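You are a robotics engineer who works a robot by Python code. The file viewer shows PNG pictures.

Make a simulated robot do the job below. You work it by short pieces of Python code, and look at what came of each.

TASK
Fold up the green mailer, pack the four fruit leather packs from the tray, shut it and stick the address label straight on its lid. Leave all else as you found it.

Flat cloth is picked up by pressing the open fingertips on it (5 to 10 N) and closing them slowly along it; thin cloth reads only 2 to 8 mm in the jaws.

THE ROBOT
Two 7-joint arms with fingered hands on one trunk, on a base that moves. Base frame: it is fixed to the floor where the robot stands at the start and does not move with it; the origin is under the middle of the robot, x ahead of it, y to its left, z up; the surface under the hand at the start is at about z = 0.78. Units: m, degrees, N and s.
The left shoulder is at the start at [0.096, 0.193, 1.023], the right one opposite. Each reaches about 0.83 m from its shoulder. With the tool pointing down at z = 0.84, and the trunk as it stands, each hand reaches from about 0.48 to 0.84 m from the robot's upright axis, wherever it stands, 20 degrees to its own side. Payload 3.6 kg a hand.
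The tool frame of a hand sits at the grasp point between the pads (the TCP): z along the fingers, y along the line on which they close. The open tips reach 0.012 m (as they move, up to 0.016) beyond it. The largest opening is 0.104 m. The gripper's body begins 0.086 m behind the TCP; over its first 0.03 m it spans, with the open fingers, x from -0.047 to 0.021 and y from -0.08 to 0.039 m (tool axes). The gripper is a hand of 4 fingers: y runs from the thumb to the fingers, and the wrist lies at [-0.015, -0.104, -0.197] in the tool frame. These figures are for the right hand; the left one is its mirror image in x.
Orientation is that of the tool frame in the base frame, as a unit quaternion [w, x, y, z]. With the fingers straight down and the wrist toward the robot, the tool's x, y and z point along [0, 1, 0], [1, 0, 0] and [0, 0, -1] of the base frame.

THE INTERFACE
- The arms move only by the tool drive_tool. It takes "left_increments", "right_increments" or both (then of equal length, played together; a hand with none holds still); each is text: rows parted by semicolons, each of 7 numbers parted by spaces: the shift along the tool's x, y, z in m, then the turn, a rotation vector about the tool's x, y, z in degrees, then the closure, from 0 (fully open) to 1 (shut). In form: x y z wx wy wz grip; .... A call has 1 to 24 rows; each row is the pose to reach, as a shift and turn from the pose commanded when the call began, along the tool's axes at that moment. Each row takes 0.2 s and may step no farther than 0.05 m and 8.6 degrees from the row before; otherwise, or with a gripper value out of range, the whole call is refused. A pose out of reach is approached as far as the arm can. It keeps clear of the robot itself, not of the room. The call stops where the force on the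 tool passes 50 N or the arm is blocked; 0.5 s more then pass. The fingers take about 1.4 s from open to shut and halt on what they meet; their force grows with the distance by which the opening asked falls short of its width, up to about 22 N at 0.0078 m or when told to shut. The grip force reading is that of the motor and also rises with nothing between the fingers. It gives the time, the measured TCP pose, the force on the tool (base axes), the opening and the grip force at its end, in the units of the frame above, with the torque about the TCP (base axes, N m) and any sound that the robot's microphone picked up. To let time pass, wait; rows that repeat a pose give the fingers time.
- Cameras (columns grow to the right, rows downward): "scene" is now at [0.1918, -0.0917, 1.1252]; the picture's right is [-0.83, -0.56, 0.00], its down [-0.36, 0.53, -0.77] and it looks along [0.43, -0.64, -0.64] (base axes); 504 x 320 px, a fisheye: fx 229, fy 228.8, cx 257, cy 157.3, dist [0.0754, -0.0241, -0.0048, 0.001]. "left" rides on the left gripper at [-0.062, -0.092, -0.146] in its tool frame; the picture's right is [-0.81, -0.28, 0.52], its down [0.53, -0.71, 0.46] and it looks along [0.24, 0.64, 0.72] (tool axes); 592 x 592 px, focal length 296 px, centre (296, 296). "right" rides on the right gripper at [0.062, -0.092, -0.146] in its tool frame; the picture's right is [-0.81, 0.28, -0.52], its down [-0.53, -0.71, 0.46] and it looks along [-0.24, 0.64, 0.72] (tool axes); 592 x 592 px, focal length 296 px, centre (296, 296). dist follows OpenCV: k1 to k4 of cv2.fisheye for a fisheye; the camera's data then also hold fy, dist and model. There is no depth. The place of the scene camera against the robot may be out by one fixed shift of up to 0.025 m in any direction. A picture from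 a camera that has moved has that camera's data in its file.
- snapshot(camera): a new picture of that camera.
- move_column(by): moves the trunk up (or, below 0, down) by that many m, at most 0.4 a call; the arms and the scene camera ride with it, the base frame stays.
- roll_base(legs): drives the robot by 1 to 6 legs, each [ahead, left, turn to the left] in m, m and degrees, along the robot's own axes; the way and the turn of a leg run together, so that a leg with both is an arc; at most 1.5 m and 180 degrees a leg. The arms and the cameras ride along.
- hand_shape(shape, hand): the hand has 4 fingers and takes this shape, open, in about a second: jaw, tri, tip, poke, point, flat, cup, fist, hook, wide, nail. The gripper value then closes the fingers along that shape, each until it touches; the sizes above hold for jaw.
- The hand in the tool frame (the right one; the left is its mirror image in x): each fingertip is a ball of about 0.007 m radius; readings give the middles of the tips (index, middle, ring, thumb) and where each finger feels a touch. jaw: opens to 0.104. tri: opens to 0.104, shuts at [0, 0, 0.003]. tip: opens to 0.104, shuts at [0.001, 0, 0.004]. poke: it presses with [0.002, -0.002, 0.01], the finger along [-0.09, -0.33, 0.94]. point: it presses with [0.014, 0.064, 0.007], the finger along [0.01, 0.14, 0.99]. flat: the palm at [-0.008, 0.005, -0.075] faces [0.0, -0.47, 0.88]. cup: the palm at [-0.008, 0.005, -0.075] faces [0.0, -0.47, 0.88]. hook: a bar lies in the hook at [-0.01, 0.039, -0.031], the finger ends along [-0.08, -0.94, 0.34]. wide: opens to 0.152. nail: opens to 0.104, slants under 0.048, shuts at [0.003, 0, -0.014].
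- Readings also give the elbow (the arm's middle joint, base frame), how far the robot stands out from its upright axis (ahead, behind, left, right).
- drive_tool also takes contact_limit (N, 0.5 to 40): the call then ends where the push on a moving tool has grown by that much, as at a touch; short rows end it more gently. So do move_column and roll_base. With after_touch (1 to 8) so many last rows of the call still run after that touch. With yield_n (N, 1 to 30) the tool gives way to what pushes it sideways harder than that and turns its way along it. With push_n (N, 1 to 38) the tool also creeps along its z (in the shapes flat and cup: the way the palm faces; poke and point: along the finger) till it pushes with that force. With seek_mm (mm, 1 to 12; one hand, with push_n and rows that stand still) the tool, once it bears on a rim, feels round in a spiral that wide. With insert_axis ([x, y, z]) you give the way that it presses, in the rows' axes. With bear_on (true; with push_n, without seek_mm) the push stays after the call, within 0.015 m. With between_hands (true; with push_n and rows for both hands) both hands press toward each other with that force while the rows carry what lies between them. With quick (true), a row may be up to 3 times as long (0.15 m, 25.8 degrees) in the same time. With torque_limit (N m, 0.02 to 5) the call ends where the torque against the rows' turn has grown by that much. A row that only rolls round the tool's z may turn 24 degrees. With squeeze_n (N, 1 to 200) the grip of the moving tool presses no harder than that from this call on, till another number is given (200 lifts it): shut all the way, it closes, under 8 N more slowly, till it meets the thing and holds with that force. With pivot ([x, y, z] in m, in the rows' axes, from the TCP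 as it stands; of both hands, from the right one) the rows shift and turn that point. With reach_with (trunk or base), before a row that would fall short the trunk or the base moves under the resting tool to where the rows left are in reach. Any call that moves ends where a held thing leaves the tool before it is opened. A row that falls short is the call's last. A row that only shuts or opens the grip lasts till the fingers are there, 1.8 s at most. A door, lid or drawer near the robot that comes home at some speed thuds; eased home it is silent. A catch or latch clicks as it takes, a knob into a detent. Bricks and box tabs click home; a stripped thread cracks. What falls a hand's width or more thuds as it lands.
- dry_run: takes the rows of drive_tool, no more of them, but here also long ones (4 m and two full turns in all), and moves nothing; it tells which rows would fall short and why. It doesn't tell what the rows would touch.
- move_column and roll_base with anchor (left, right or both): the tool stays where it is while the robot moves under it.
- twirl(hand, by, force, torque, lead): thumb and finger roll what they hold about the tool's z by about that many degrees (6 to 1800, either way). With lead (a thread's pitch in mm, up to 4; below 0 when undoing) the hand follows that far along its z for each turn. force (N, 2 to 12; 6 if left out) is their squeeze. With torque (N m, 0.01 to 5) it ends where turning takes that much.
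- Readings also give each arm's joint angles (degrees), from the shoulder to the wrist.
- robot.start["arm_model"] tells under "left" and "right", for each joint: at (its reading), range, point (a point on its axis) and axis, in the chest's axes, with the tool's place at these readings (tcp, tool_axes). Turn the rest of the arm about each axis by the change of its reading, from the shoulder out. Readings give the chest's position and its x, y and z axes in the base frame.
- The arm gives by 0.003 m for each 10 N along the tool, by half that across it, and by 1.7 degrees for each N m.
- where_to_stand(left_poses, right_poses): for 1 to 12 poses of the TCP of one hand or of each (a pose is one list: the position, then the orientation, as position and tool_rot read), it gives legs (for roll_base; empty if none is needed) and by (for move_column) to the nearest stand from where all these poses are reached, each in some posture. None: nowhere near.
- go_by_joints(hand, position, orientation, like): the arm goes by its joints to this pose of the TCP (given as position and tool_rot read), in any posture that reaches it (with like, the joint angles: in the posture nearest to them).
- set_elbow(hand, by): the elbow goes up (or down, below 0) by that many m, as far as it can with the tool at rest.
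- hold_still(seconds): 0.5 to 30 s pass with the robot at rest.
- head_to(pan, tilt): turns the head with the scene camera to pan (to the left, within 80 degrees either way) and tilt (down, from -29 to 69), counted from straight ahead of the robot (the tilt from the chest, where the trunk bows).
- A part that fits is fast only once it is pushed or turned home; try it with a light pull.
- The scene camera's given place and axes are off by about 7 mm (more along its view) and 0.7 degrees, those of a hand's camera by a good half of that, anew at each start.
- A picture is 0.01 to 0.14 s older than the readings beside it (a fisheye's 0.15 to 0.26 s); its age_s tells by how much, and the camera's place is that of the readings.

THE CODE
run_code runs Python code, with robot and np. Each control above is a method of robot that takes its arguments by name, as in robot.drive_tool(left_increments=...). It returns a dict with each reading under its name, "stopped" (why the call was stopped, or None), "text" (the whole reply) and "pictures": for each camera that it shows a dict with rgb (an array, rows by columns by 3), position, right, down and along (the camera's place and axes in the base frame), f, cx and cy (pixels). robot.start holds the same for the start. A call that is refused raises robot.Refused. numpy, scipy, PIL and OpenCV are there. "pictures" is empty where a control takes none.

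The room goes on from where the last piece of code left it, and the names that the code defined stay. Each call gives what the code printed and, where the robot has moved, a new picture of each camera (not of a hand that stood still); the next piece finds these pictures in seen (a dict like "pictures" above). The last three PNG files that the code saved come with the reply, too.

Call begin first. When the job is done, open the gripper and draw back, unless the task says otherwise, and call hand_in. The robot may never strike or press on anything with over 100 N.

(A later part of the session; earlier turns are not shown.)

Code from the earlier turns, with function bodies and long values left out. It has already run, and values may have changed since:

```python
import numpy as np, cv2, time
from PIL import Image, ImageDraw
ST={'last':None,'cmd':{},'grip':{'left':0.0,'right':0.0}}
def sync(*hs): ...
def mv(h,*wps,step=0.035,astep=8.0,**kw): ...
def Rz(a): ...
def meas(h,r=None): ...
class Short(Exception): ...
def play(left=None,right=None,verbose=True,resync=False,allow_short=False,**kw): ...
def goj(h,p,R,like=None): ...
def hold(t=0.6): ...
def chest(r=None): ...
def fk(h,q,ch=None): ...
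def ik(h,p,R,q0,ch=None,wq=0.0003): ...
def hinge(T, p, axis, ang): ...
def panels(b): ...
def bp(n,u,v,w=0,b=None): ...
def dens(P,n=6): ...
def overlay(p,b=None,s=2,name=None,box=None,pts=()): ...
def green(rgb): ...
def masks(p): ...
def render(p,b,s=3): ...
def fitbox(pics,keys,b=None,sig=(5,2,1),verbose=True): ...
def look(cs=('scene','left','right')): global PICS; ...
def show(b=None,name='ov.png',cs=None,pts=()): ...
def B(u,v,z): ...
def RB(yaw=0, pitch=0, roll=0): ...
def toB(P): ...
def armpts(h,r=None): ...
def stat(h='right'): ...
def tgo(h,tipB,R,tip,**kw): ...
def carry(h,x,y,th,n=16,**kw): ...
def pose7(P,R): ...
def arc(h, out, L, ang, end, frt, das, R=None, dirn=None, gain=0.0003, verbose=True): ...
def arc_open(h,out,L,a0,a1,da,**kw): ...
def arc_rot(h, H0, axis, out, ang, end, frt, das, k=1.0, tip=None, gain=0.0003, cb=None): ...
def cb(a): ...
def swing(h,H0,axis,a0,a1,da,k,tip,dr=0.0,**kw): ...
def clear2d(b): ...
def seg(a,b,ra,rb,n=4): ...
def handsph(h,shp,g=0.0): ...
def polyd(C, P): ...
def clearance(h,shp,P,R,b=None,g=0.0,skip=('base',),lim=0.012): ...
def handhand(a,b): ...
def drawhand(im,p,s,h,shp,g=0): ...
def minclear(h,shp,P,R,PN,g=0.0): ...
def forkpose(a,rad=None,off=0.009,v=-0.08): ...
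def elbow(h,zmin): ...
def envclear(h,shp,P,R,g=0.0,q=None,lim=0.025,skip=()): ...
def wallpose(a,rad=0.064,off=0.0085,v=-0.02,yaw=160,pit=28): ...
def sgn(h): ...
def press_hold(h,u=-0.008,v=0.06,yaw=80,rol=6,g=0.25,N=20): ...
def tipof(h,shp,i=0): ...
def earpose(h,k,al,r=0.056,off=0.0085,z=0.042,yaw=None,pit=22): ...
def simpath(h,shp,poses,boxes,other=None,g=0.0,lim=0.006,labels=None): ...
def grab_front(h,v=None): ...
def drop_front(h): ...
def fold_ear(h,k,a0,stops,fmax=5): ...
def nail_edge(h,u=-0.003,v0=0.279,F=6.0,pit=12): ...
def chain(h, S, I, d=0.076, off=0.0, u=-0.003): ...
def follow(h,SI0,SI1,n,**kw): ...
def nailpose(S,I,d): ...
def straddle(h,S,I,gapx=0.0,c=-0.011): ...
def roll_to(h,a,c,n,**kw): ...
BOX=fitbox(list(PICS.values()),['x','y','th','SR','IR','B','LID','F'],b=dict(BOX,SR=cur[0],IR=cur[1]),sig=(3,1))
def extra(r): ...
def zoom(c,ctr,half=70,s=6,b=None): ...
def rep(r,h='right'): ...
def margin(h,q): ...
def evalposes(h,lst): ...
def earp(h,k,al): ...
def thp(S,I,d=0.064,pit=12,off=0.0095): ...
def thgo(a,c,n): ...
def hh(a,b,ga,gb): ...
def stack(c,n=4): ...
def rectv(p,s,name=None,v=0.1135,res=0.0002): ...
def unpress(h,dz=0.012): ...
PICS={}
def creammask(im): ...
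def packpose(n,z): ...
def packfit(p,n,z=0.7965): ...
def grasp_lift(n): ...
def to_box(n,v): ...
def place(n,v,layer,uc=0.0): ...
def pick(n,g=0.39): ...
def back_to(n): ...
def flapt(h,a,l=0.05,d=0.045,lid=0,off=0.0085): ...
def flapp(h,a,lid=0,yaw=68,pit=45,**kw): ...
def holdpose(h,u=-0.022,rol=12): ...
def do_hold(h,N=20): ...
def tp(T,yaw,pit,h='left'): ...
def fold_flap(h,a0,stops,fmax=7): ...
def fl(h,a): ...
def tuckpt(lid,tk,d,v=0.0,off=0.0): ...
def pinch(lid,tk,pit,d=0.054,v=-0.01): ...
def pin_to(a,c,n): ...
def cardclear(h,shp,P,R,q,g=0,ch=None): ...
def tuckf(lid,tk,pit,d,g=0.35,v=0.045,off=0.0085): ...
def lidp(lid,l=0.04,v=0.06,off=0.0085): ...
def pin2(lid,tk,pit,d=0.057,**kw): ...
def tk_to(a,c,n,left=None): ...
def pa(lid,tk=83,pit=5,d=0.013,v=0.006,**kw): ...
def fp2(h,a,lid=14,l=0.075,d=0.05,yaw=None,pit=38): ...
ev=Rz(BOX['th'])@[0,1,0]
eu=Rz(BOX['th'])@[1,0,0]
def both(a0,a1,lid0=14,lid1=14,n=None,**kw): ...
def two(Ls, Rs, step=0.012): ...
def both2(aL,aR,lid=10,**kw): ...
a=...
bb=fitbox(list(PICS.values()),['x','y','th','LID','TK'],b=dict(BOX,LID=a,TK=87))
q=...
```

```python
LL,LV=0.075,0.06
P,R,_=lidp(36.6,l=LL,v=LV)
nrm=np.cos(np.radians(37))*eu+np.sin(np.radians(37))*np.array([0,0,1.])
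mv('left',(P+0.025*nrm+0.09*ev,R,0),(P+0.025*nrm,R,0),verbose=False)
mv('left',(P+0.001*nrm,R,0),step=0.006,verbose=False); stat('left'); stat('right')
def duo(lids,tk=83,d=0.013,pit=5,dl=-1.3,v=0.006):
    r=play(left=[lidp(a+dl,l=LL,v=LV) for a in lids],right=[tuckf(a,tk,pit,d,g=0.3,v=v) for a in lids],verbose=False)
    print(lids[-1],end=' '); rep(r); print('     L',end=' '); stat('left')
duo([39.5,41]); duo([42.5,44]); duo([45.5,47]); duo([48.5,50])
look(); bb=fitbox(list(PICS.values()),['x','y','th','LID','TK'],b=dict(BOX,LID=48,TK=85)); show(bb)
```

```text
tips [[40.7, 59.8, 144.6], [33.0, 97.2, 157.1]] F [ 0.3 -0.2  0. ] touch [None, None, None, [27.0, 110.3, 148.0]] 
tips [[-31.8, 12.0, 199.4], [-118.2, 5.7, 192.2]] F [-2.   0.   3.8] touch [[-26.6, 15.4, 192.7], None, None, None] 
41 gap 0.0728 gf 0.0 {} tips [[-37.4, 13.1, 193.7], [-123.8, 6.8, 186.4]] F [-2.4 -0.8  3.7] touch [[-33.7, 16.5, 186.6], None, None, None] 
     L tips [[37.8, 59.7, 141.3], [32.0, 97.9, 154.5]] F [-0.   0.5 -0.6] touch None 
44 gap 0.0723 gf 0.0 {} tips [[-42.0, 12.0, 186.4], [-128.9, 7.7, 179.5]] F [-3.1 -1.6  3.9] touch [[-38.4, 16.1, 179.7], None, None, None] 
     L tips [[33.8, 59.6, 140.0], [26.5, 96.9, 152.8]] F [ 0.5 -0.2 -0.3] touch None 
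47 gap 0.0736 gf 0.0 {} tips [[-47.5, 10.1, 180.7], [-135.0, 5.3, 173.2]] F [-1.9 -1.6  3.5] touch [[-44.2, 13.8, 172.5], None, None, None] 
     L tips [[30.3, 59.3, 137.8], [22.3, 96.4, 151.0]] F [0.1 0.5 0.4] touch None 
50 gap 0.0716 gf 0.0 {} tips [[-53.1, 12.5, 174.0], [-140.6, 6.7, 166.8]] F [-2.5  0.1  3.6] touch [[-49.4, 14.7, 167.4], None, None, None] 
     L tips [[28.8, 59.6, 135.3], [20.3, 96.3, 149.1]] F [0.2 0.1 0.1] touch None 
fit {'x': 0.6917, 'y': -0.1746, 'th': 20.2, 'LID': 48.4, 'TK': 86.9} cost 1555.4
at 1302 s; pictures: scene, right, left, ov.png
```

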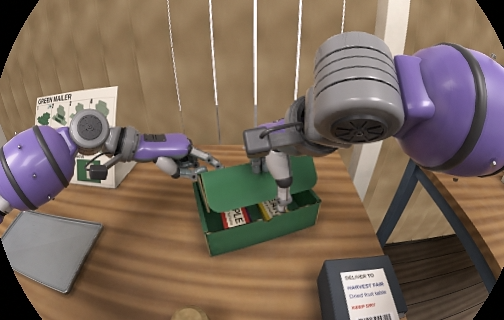

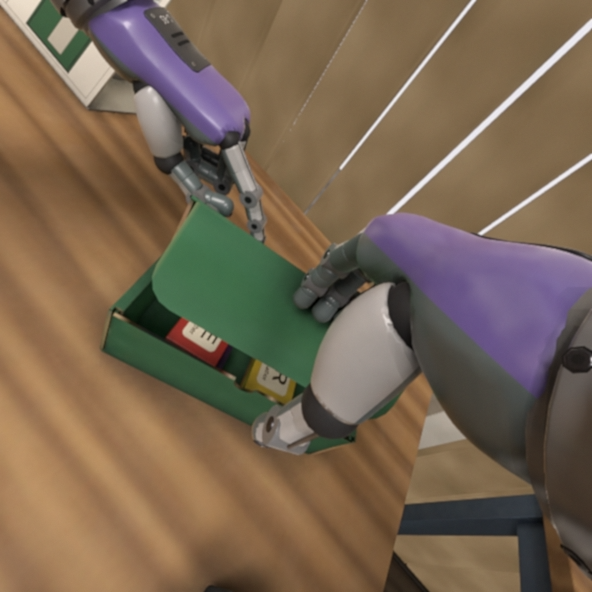

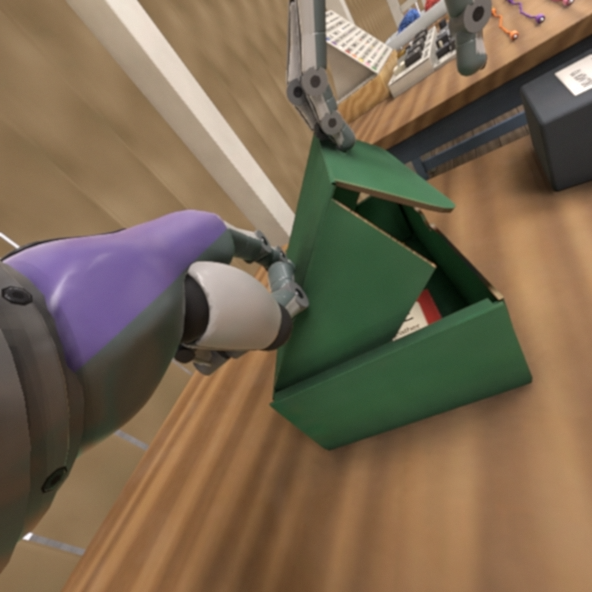

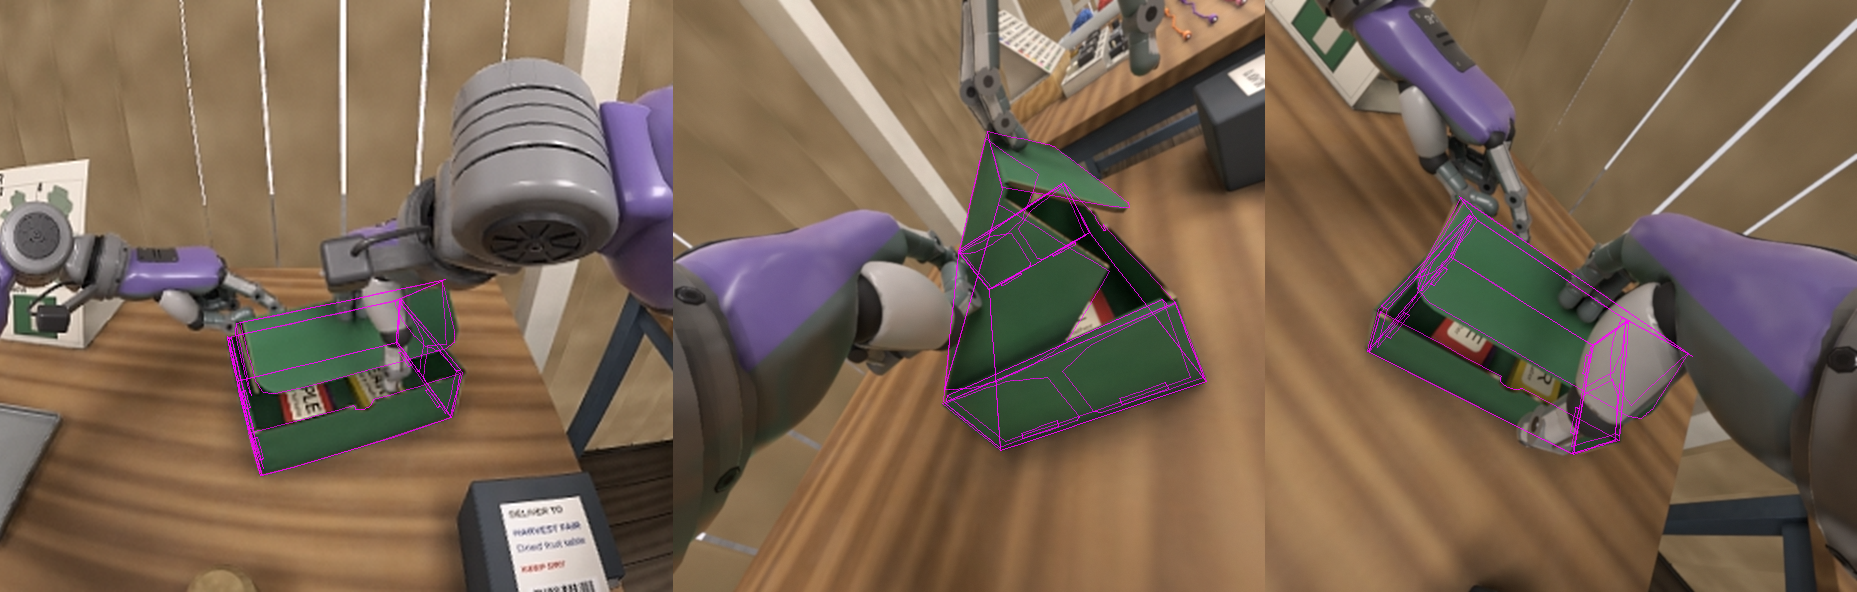

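```python
BOX.update(x=0.6915,y=-0.175,th=20.3,LID=48.5,TK=86)
for pit in (10,20,30):
    print('pit',pit)
    A=[(50,88,0.045),(55,100,0.045),(62,106,0.045),(66,104,0.04),(70,102,0.03)]
    simpath('right','jaw',[tuckf(l_,t_,pit,d_,g=0.3,v=0.006)[:2] for l_,t_,d_ in A],[dict(BOX,LID=l_,TK=t_) for l_,t_,d_ in A],g=0.3,labels=A)
Pn=panels(dict(BOX,LID=90,TK=90))
print((np.array([toB(p) for p in Pn['TK'][1]])*1000).round(1))
print((np.array([toB(p) for p in Pn['F'][1]])*1000).round(1))
for lid in (55,58,60,62,64,66,70,80):
    print(lid,[(tk,(toB(tuckpt(lid,tk,0.068))*1000).round(0)[[0,2]].tolist()) for tk in (95,100,104,108,112)])
```

```text
pit 10
(50, 88, 0.045) [127, 40, -90, 128, 49, -75, 75] 0.0 {'TK': (2, [-11, 43, 3])} {} 
(55, 100, 0.045) [124, 39, -91, 128, 45, -74, 76] 0.0 {'TK': (2, [-11, 43, 3])} {} 
(62, 106, 0.045) [122, 39, -93, 128, 41, -73, 77] 0.0 {'TK': (2, [-11, 43, 3])} {} 
(66, 104, 0.04) [121, 40, -93, 128, 40, -73, 77] 0.0 {'TK': (2, [-11, 43, 3])} {} 
(70, 102, 0.03) [121, 40, -93, 129, 40, -73, 77] 0.0 {'LID': (6, [6, 47, -23]), 'TK': (2, [-11, 43, 3])} {} 
pit 20
(50, 88, 0.045) [121, 42, -91, 134, 31, -75, 80] 0.0 {'TK': (2, [4, 43, 3])} {} 
(55, 100, 0.045) [118, 42, -92, 134, 27, -74, 81] 0.0 {'TK': (2, [4, 43, 3])} {} 
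(62, 106, 0.045) [116, 42, -94, 133, 23, -73, 82] 0.0 {'TK': (2, [4, 43, 3])} {} 
(66, 104, 0.04) [115, 42, -95, 133, 22, -73, 82] 0.0 {'TK': (2, [4, 43, 3])} {} 
(70, 102, 0.03) [115, 42, -95, 133, 22, -73, 83] 0.0 {'TK': (2, [4, 43, 3])} {} 
pit 30
(50, 88, 0.045) [114, 44, -93, 138, 12, -75, 85] 0.0 {'TK': (2, [-29, 43, 3])} {} 
(55, 100, 0.045) [111, 43, -94, 136, 8, -74, 85] 0.0 {'TK': (2, [-29, 43, 3])} {} 
(62, 106, 0.045) [109, 43, -96, 135, 4, -73, 86] 0.0 {'TK': (2, [-29, 43, 3])} {} 
(66, 104, 0.04) [108, 43, -96, 135, 2, -73, 87] 0.0 {'TK': (2, [-29, 43, 3])} {} 
(70, 102, 0.03) [108, 44, -97, 135, 2, -73, 87] 0.0 {'TK': (2, [-29, 43, 3])} {} 
[[ -71.5 -105.    78.3]
 [ -71.5  105.    78.3]
 [ -71.5  103.    23.3]
 [ -71.5   99.    12.3]
 [ -71.5   88.     8.3]
 [ -71.5  -88.     8.3]
 [ -71.5  -99.    12.3]
 [ -71.5 -103.    23.3]]
[[ -78.5 -118.     1.3]
 [ -78.5  118.     1.3]
 [ -78.5  118.    78.3]
 [ -78.5   11.    78.3]
 [ -78.5    8.    70.3]
 [ -78.5   -0.    67.3]
 [ -78.5   -8.    70.3]
 [ -78.5  -11.    78.3]
 [ -78.5 -118.    78.3]]
55 [(95, [-78.0, 105.0]), (100, [-73.0, 103.0]), (104, [-69.0, 101.0]), (108, [-64.0, 99.0]), (112, [-60.0, 98.0])]
58 [(95, [-80.0, 97.0]), (100, [-74.0, 95.0]), (104, [-70.0, 93.0]), (108, [-65.0, 92.0]), (112, [-61.0, 91.0])]
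60 [(95, [-80.0, 92.0]), (100, [-75.0, 89.0]), (104, [-70.0, 88.0]), (108, [-66.0, 87.0]), (112, [-61.0, 86.0])]
62 [(95, [-81.0, 86.0]), (100, [-75.0, 84.0]), (104, [-70.0, 83.0]), (108, [-66.0, 82.0]), (112, [-61.0, 81.0])]
64 [(95, [-81.0, 81.0]), (100, [-75.0, 79.0]), (104, [-70.0, 78.0]), (108, [-66.0, 77.0]), (112, [-61.0, 76.0])]
66 [(95, [-81.0, 75.0]), (100, [-75.0, 73.0]), (104, [-70.0, 72.0]), (108, [-66.0, 72.0]), (112, [-61.0, 71.0])]
70 [(95, [-80.0, 64.0]), (100, [-74.0, 63.0]), (104, [-70.0, 62.0]), (108, [-65.0, 62.0]), (112, [-60.0, 62.0])]
80 [(95, [-75.0, 37.0]), (100, [-69.0, 36.0]), (104, [-64.0, 37.0]), (108, [-60.0, 37.0]), (112, [-55.0, 38.0])]
at 1302 s; pictures: none, as the robot has not moved
```

```python
mv('left',lidp(51.5,l=LL,v=LV),step=0.002,verbose=False); stat('left'); stat('right')
def duo2(a,c,n,dl=1.5):
    A=[np.array(a)+(np.array(c)-np.array(a))*t for t in np.linspace(0,1,n+1)[1:]]
    r=play(left=[lidp(x[0]+dl,l=LL,v=LV) for x in A],right=[tuckf(*x,g=0.3,v=0.006) for x in A],verbose=False)
    print(c,end=' '); rep(r); print('     L',end=' '); stat('left'); return r
duo2((50,83,5,0.013),(51,84,12,0.042),6)
duo2((51,84,12,0.042),(55,101,12,0.043),6)
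look(); bb=fitbox(list(PICS.values()),['x','y','th','LID','TK'],b=dict(BOX,LID=55,TK=100)); show(bb)
```

```text
tips [[26.2, 58.1, 132.8], [17.7, 95.8, 147.2]] F [0.4 1.7 2.1] touch [[22.4, 58.0, 127.2], None, None, [11.7, 107.9, 138.6]] 
tips [[-54.3, 12.1, 173.4], [-141.2, 6.2, 166.3]] F [-2.7 -0.2  3. ] touch [[-51.3, 14.4, 166.3], None, None, None] 
(51, 84, 12, 0.042) gap 0.0726 gf 0.0 {} tips [[-74.9, 12.0, 149.3], [-160.5, 7.0, 132.2]] F [-0.5  0.5  0.7] touch [[-69.8, 15.5, 142.8], None, None, None] 
     L tips [[25.9, 59.6, 131.5], [15.6, 97.3, 146.3]] F [ 0.5 -1.1  0.6] touch [[21.5, 59.1, 126.6], None, None, None] 
(55, 101, 12, 0.043) gap 0.0731 gf 0.1 {} tips [[-69.9, 12.9, 128.9], [-156.3, 7.6, 111.7]] F [-2.5  0.5  2.3] touch [[-64.6, 13.8, 122.0], [-56.6, -4.3, 140.5], None, None] 
     L tips [[21.1, 59.5, 127.7], [10.0, 96.8, 143.1]] F [ 0.3 -0.5  0.1] touch [[16.7, 58.8, 123.2], None, None, None] 
fit {'x': 0.6949, 'y': -0.1736, 'th': 20.4, 'LID': 54.8, 'TK': 97.5} cost 1508.7
at 1307 s; pictures: scene, right, left, ov.png
```

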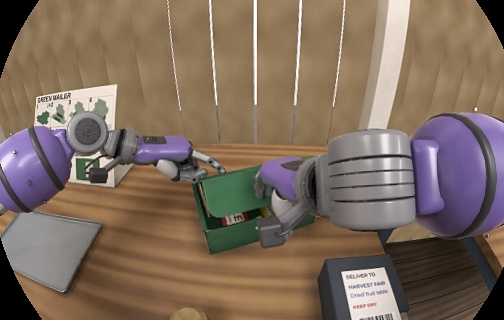

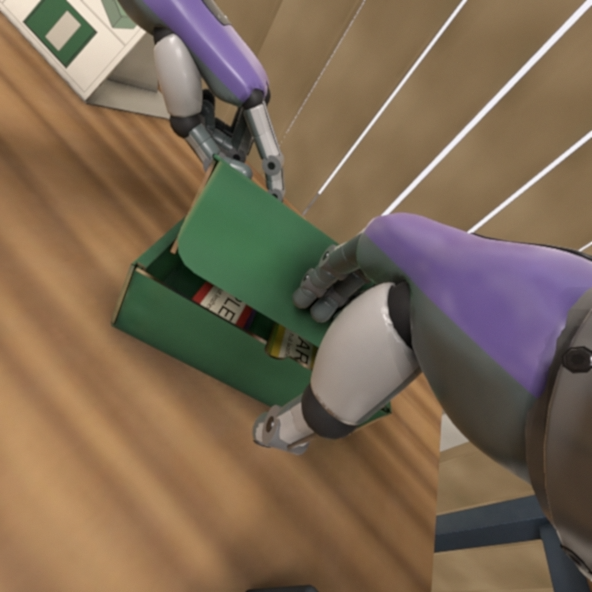

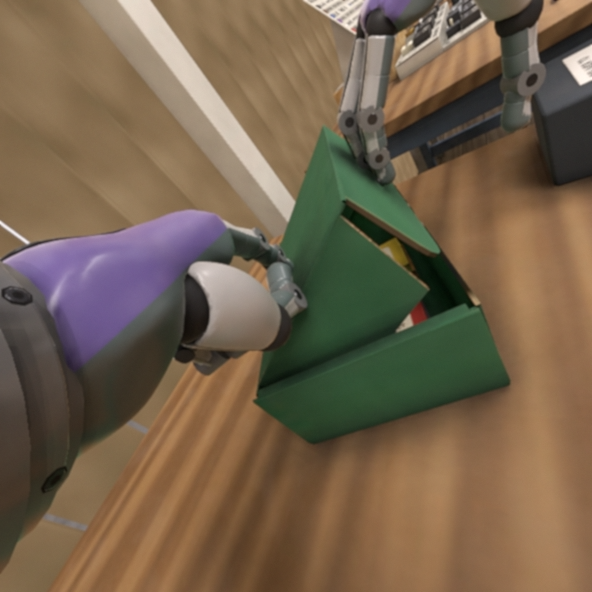

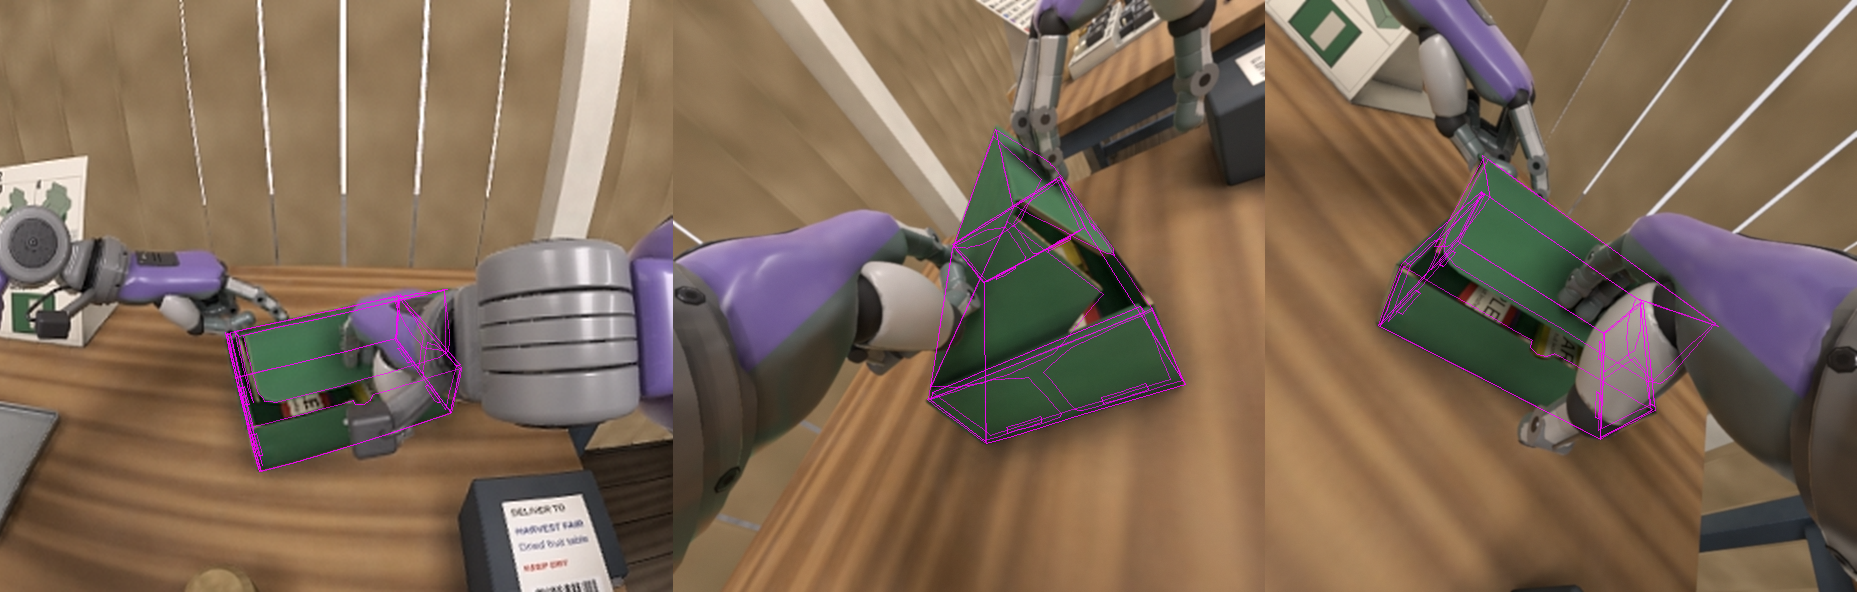

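```python
BOX.update(x=0.6945,y=-0.1738,th=20.4,LID=55,TK=98)
duo2((55,98,12,0.043),(57,103,22,0.05),5,dl=4)
duo2((57,103,22,0.05),(60,105,22,0.05),4,dl=4)
look(); bb=fitbox(list(PICS.values()),['x','y','th','LID','TK'],b=dict(BOX,LID=61,TK=103)); show(bb)
print((toB(tuckpt(bb['LID'],bb['TK'],0.07))*1000).round(1))
Image.fromarray(np.hstack([zoom('left',B(-0.075,0.1,0.085),80,4),zoom('right',B(-0.075,0.07,0.085),80,4)])).save('z.png')
```

```text
(57, 103, 22, 0.05) gap 0.072 gf 0.0 {} tips [[-74.7, 12.9, 116.3], [-154.9, 6.9, 83.2]] F [-3.5 -1.7  1.1] touch [[-67.9, 16.3, 109.4], [-60.4, -4.8, 129.4], None, None] 
     L tips [[17.9, 57.8, 122.4], [7.1, 95.5, 139.3]] F [ 0.2 -0.7  2.3] touch [[15.9, 57.4, 118.8], None, None, None] 
(60, 105, 22, 0.05) gap 0.0719 gf 0.1 {} tips [[-73.8, 12.4, 109.2], [-155.1, 6.5, 76.7]] F [-2.5  0.6  0.6] touch [None, [-60.4, -5.3, 124.3], None, None] 
     L tips [[15.9, 59.3, 119.1], [3.8, 96.0, 135.1]] F [1.9 0.3 0.7] touch [[13.7, 58.5, 114.9], None, None, None] 
fit {'x': 0.6981, 'y': -0.172, 'th': 22.2, 'LID': 62.0, 'TK': 97.2} cost 1298.6
[-78.8  -0.   83.1]
at 1310 s; pictures: scene, right, left, ov.png, z.png
```

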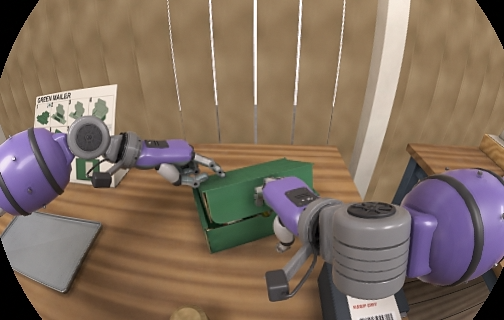

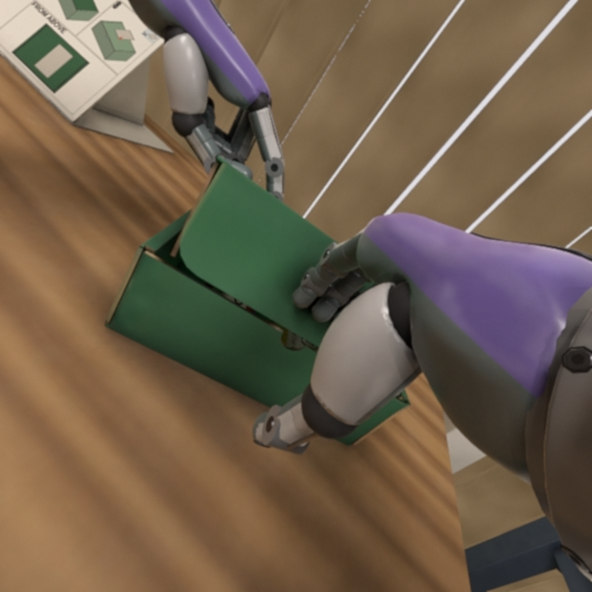

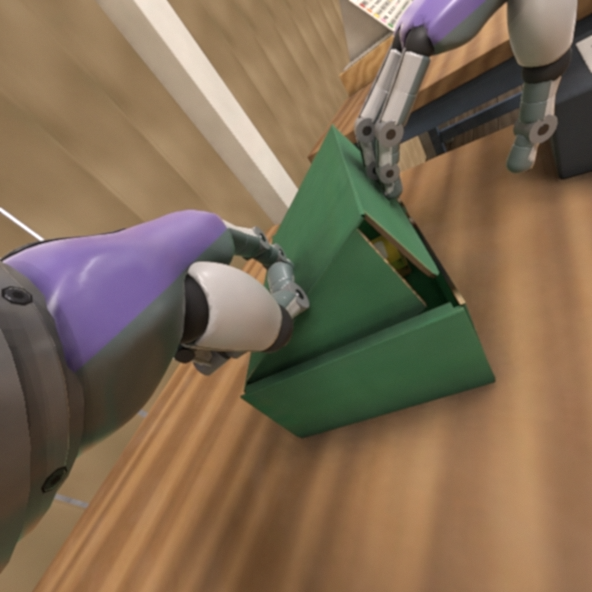

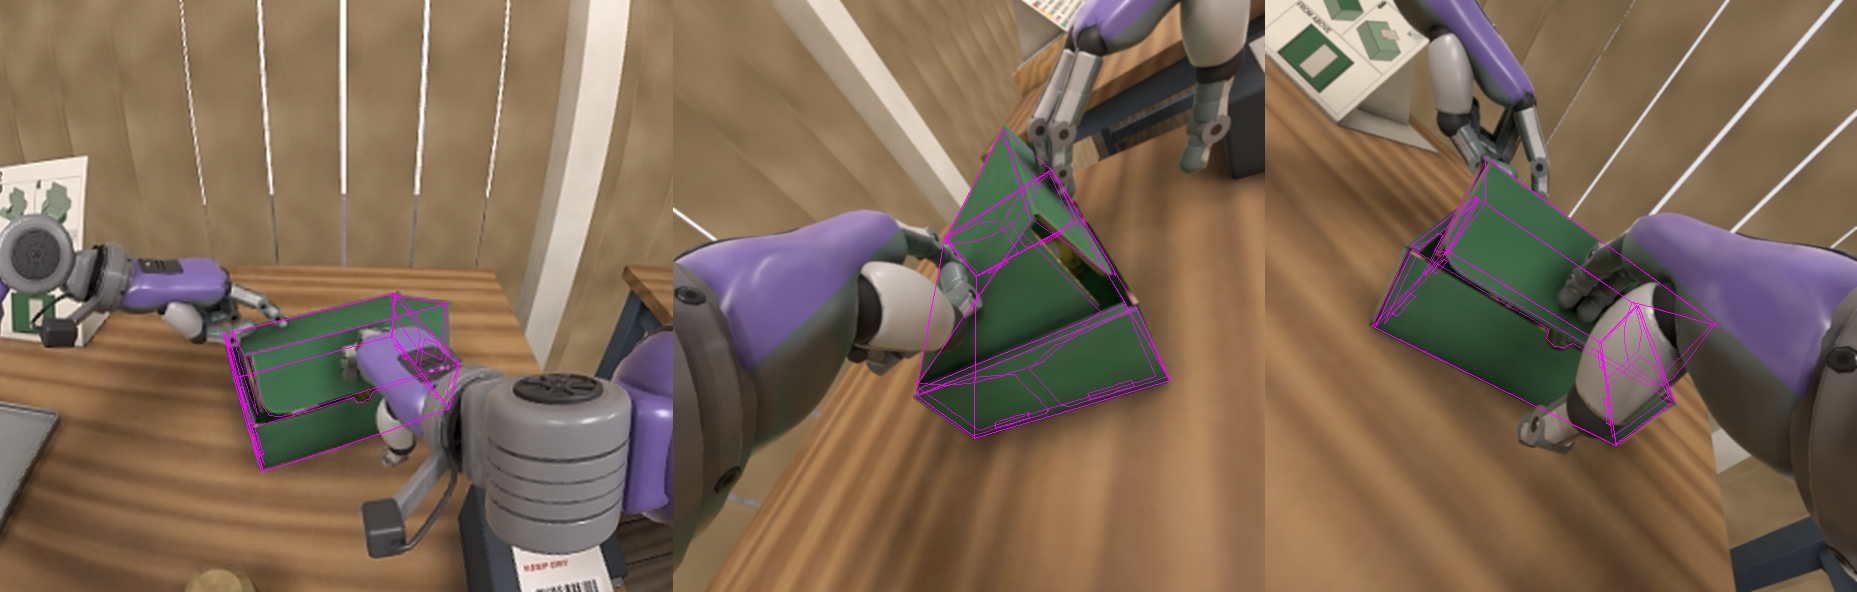

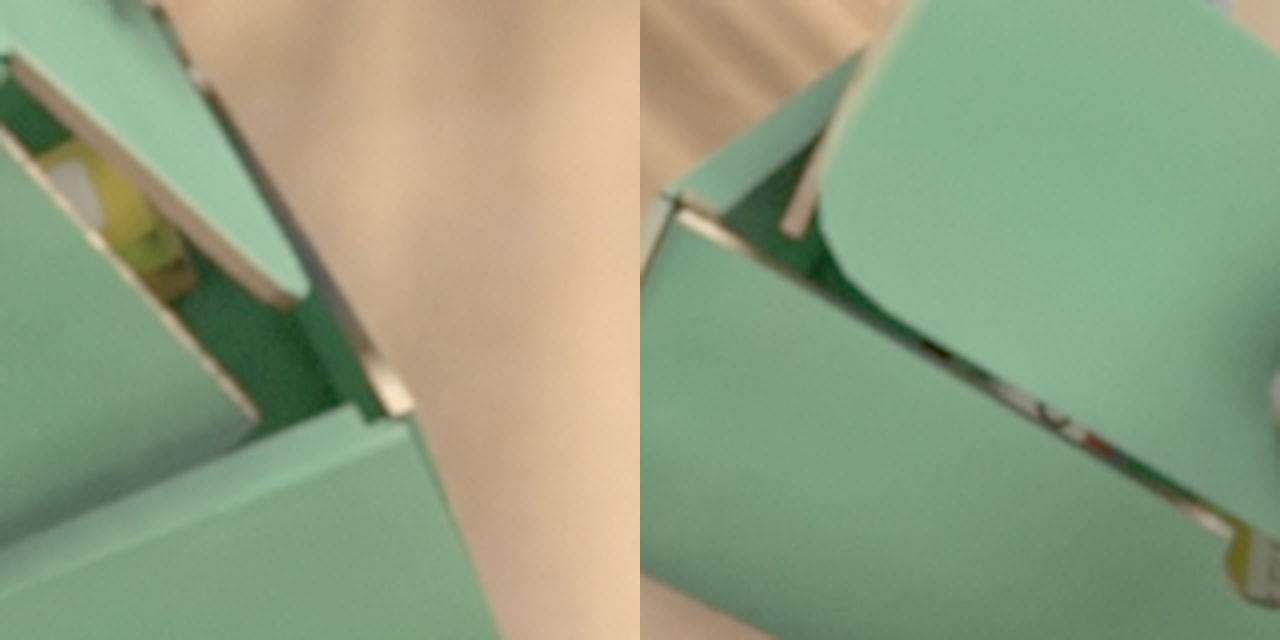

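```python
BOX.update(x=0.6981,y=-0.172,th=22.2,LID=62,TK=97)
ev=Rz(BOX['th'])@[0,1,0]; eu=Rz(BOX['th'])@[1,0,0]
sync('right'); P,R=ST['cmd']['right']
mv('right',(P-0.022*eu+[0,0,0.004],R,0.3),step=0.004,verbose=False); stat('right'); stat('left')
look(); bb=fitbox(list(PICS.values()),['x','y','th','LID','TK'],b=dict(BOX,LID=60,TK=86)); show(bb)
for pit in (38,45):
    A=[(60,86,0.056),(61,104,0.056),(66,104,0.045)]
    simpath('right','jaw',[tuckf(l_,t_,pit,d_,g=0.2,v=0.04)[:2] for l_,t_,d_ in A],[dict(BOX,LID=l_,TK=t_) for l_,t_,d_ in A],g=0.2,labels=A)
```

```text
tips [[-97.6, 15.8, 111.6], [-179.2, 12.2, 79.6]] F [ 0.1 -0.5 -0.1] touch None 
tips [[14.1, 59.3, 119.0], [3.3, 96.2, 135.8]] F [0.7 0.4 0.6] touch [[11.4, 58.7, 114.3], None, None, None] 
fit {'x': 0.6987, 'y': -0.1728, 'th': 22.1, 'LID': 62.5, 'TK': 76.0} cost 1120.1
(60, 86, 0.056) [106, 40, -102, 138, -12, -78, 92] 0.0 {'TK': (2, [-29, 49, 3])} {} 
(61, 104, 0.056) [106, 39, -103, 134, -14, -76, 93] 0.0 {'TK': (2, [-29, 49, 3])} {} 
(66, 104, 0.045) [105, 38, -103, 134, -14, -75, 93] 0.0 {'TK': (2, [-29, 49, 3])} {} 
(60, 86, 0.056) [102, 40, -105, 136, -26, -78, 96] 0.0 {'TK': (2, [-11, 49, 3])} {'printer': (8, 54)} 
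(61, 104, 0.056) [102, 38, -105, 132, -27, -75, 97] 0.0 {'TK': (2, [-11, 49, 3])} {'printer': (-2, 54)} 
(66, 104, 0.045) [102, 38, -106, 132, -27, -75, 97] 0.0 {'TK': (2, [-11, 49, 3])} {'printer': (-4, 54)}
at 1312 s; pictures: scene, right, left, ov.png
```

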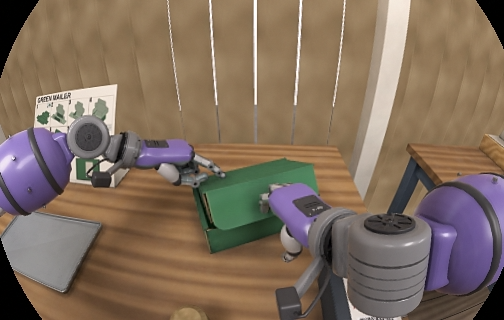

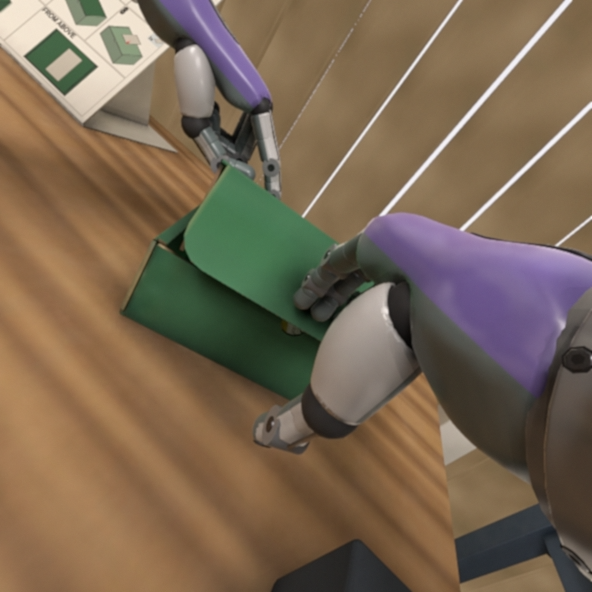

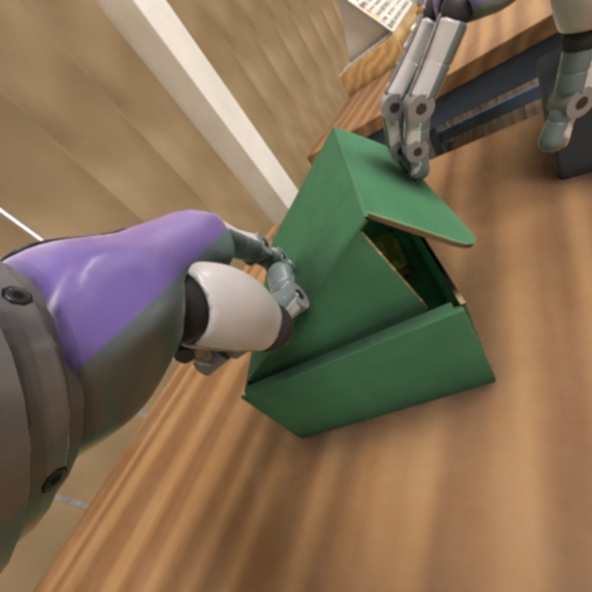

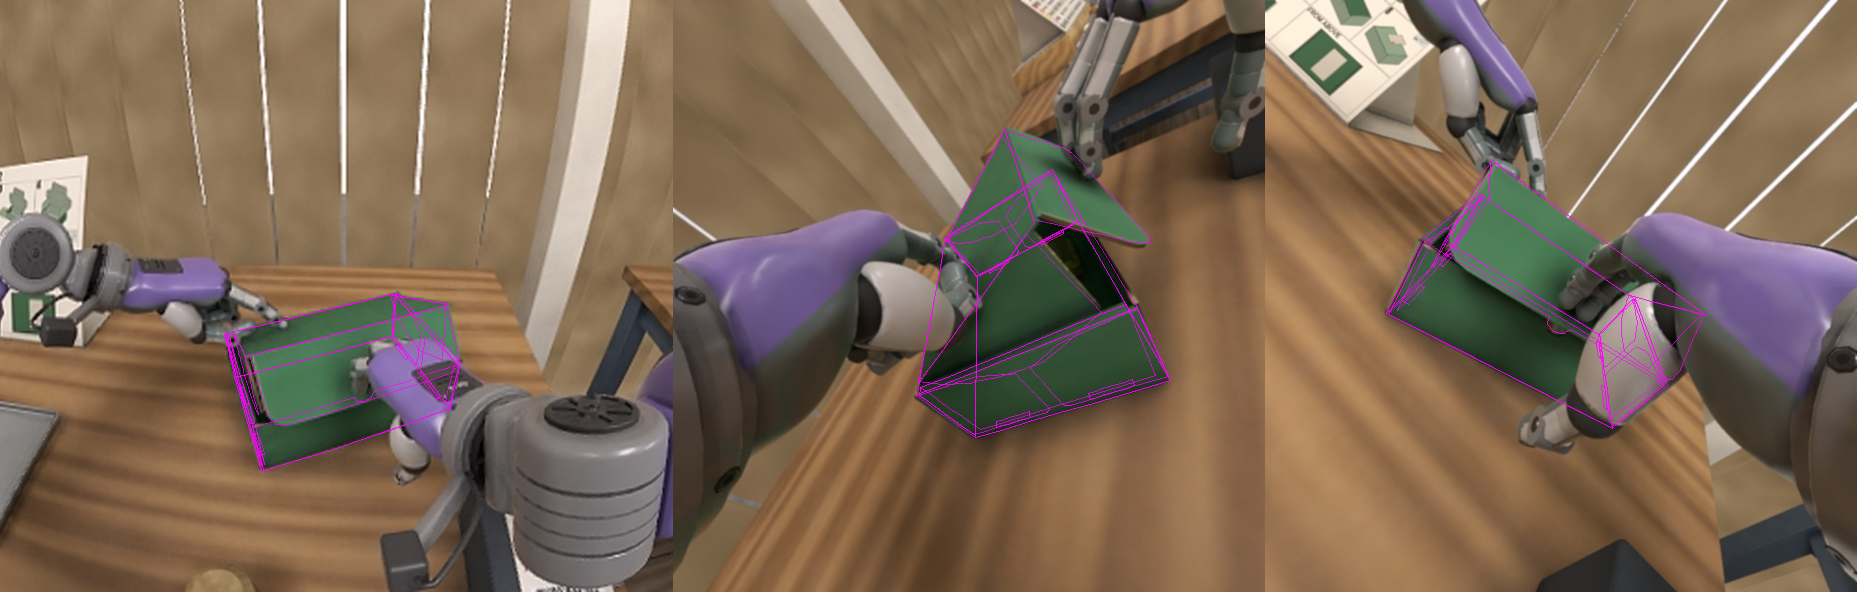

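```python
BOX.update(x=0.6985,y=-0.1725,th=22.1,LID=62.5,TK=76)
sync('left'); PLc,RLc=ST['cmd']['left']
def nrm_(a): return np.cos(np.radians(a))*eu+np.sin(np.radians(a))*np.array([0,0,1.])
mv('left',(PLc+0.004*nrm_(61),RLc,0),step=0.002,verbose=False); stat('left')
P,R,g=tuckf(60,76,37,0.054,g=0.2,v=0.04)
mv('right',(P-0.018*eu+[0,0,0.012],R,g),step=0.012,astep=5,verbose=False); stat('right')
mv('right',(P-0.004*eu+[0,0,0.004],R,g),step=0.006,verbose=False); stat('right')
look(); bb=fitbox(list(PICS.values()),['x','y','th','LID','TK'],b=dict(BOX,LID=60,TK=76)); show(bb)
```

```text
tips [[15.5, 58.7, 122.7], [4.4, 95.8, 138.8]] F [ 0.4 -0.1  0.7] touch None 
t=1313.7 stopped=None
 right: p=[ 0.5465 -0.1949  0.8829] F=[-0.2  0.  -0.8] gap=0.0851 gf=0.0 q=[111, 42, -101, 144, -4, -81, 91]
 left_touch: [[-0.0154, 0.0609, 0.0039], None, None, None]
 right hand out of reach, approached as far as the arm can: row 3 (row 3: joint 4 at its end (1 is at the shoulder); short by 0.006 m and 2.0 degrees)
  right err mm [ 5.7 -1.5 -3. ] deg 2.3
Traceback (most recent call last):
  File "code212", line 7, in <module>
    mv('right',(P-0.018*eu+[0,0,0.012],R,g),step=0.012,astep=5,verbose=False); stat('right')
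    ~~^^^^^^^^^^^^^^^^^^^^^^^^^^^^^^^^^^^^^^^^^^^^^^^^^^^^^^^^^^^^^^^^^^^^^^^
Short: fell short
at 1314 s; pictures: scene, right, left
```

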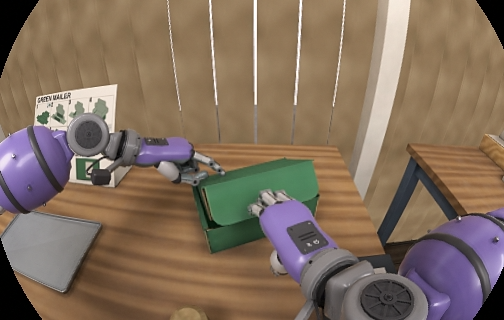

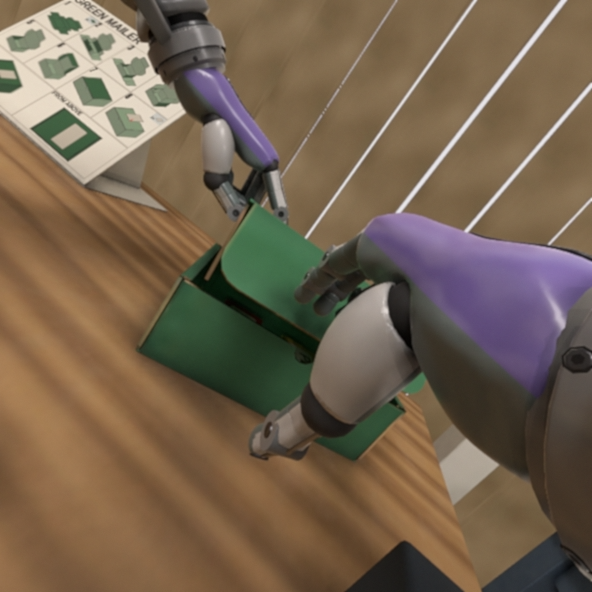

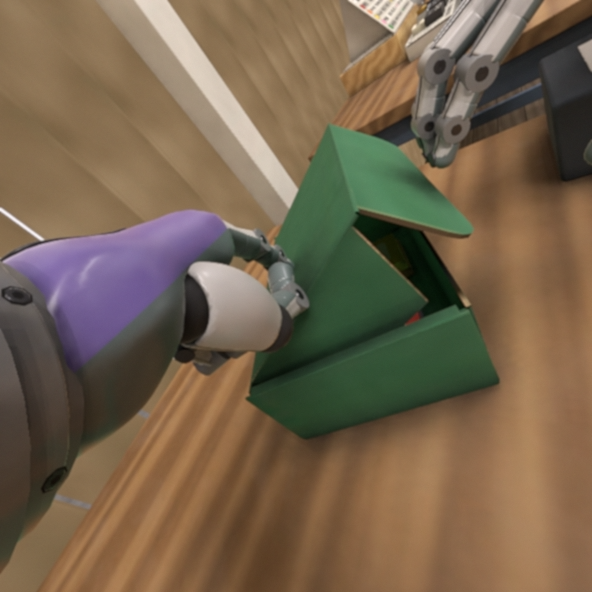

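```python
sync('right')
P,R,g=tuckf(60,76,37,0.054,g=0.2,v=0.04)
mv('right',(P-0.003*eu+[0,0,0.003],R,g),step=0.006,verbose=False); stat('right')
look(); bb=fitbox(list(PICS.values()),['x','y','th','LID','TK'],b=dict(BOX,LID=60,TK=76))
BOX.update({k:bb[k] for k in ('x','y','th','LID','TK')})
lid0=BOX['LID']
for t0_,t1_ in ((76,88),(88,97),(97,104)):
    r=play(right=[tuckf(lid0,t,37,0.055,g=0.2,v=0.04) for t in np.linspace(t0_,t1_,5)[1:]],verbose=False); print(t1_,end=' '); rep(r); stat('left')
look(); bb=fitbox(list(PICS.values()),['x','y','th','LID','TK'],b=dict(BOX,LID=60,TK=102)); show(bb)
print((toB(tuckpt(bb['LID'],bb['TK'],0.07))*1000).round(1))
Image.fromarray(np.hstack([zoom('left',B(-0.075,0.1,0.085),80,4),zoom('right',B(-0.075,0.07,0.085),80,4)])).save('z.png')
```

```text
tips [[-98.8, 45.2, 122.6], [-178.0, 39.4, 65.1]] F [-0.5 -0.1 -0.6] touch None 
fit {'x': 0.6988, 'y': -0.1718, 'th': 22.3, 'LID': 59.1, 'TK': 75.9} cost 2361.3
88 gap 0.0828 gf 0.1 {} tips [[-88.7, 45.0, 112.4], [-167.7, 39.7, 54.5]] F [-1.1 -0.   0.2] touch [None, [-82.0, 31.9, 108.2], None, None] 
tips [[12.8, 57.3, 124.2], [4.1, 95.3, 138.7]] F [ 1.1 -0.2  0.5] touch [[9.7, 57.5, 117.2], None, None, None] 
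97 gap 0.0828 gf 0.1 {} tips [[-82.2, 46.1, 108.1], [-161.2, 40.8, 50.2]] F [-1.6 -0.4  0.8] touch [None, [-76.0, 33.2, 102.9], None, None] 
tips [[13.3, 57.8, 122.2], [4.2, 95.3, 138.8]] F [-0.3  0.2  0.5] touch None 
104 gap 0.0846 gf 0.0 {} tips [[-77.0, 45.3, 106.0], [-156.2, 39.8, 47.9]] F [-1.7  0.8  1.5] touch [[-69.3, 49.4, 103.5], None, None, None] 
tips [[14.3, 57.3, 122.9], [4.2, 95.4, 139.0]] F [0.5 1.1 0. ] touch [[10.8, 57.2, 117.7], None, None, None] 
fit {'x': 0.701, 'y': -0.1709, 'th': 21.6, 'LID': 61.1, 'TK': 97.7} cost 2631.7
[-78.1  -0.   85.6]
at 1318 s; pictures: scene, right, left, ov.png, z.png
```

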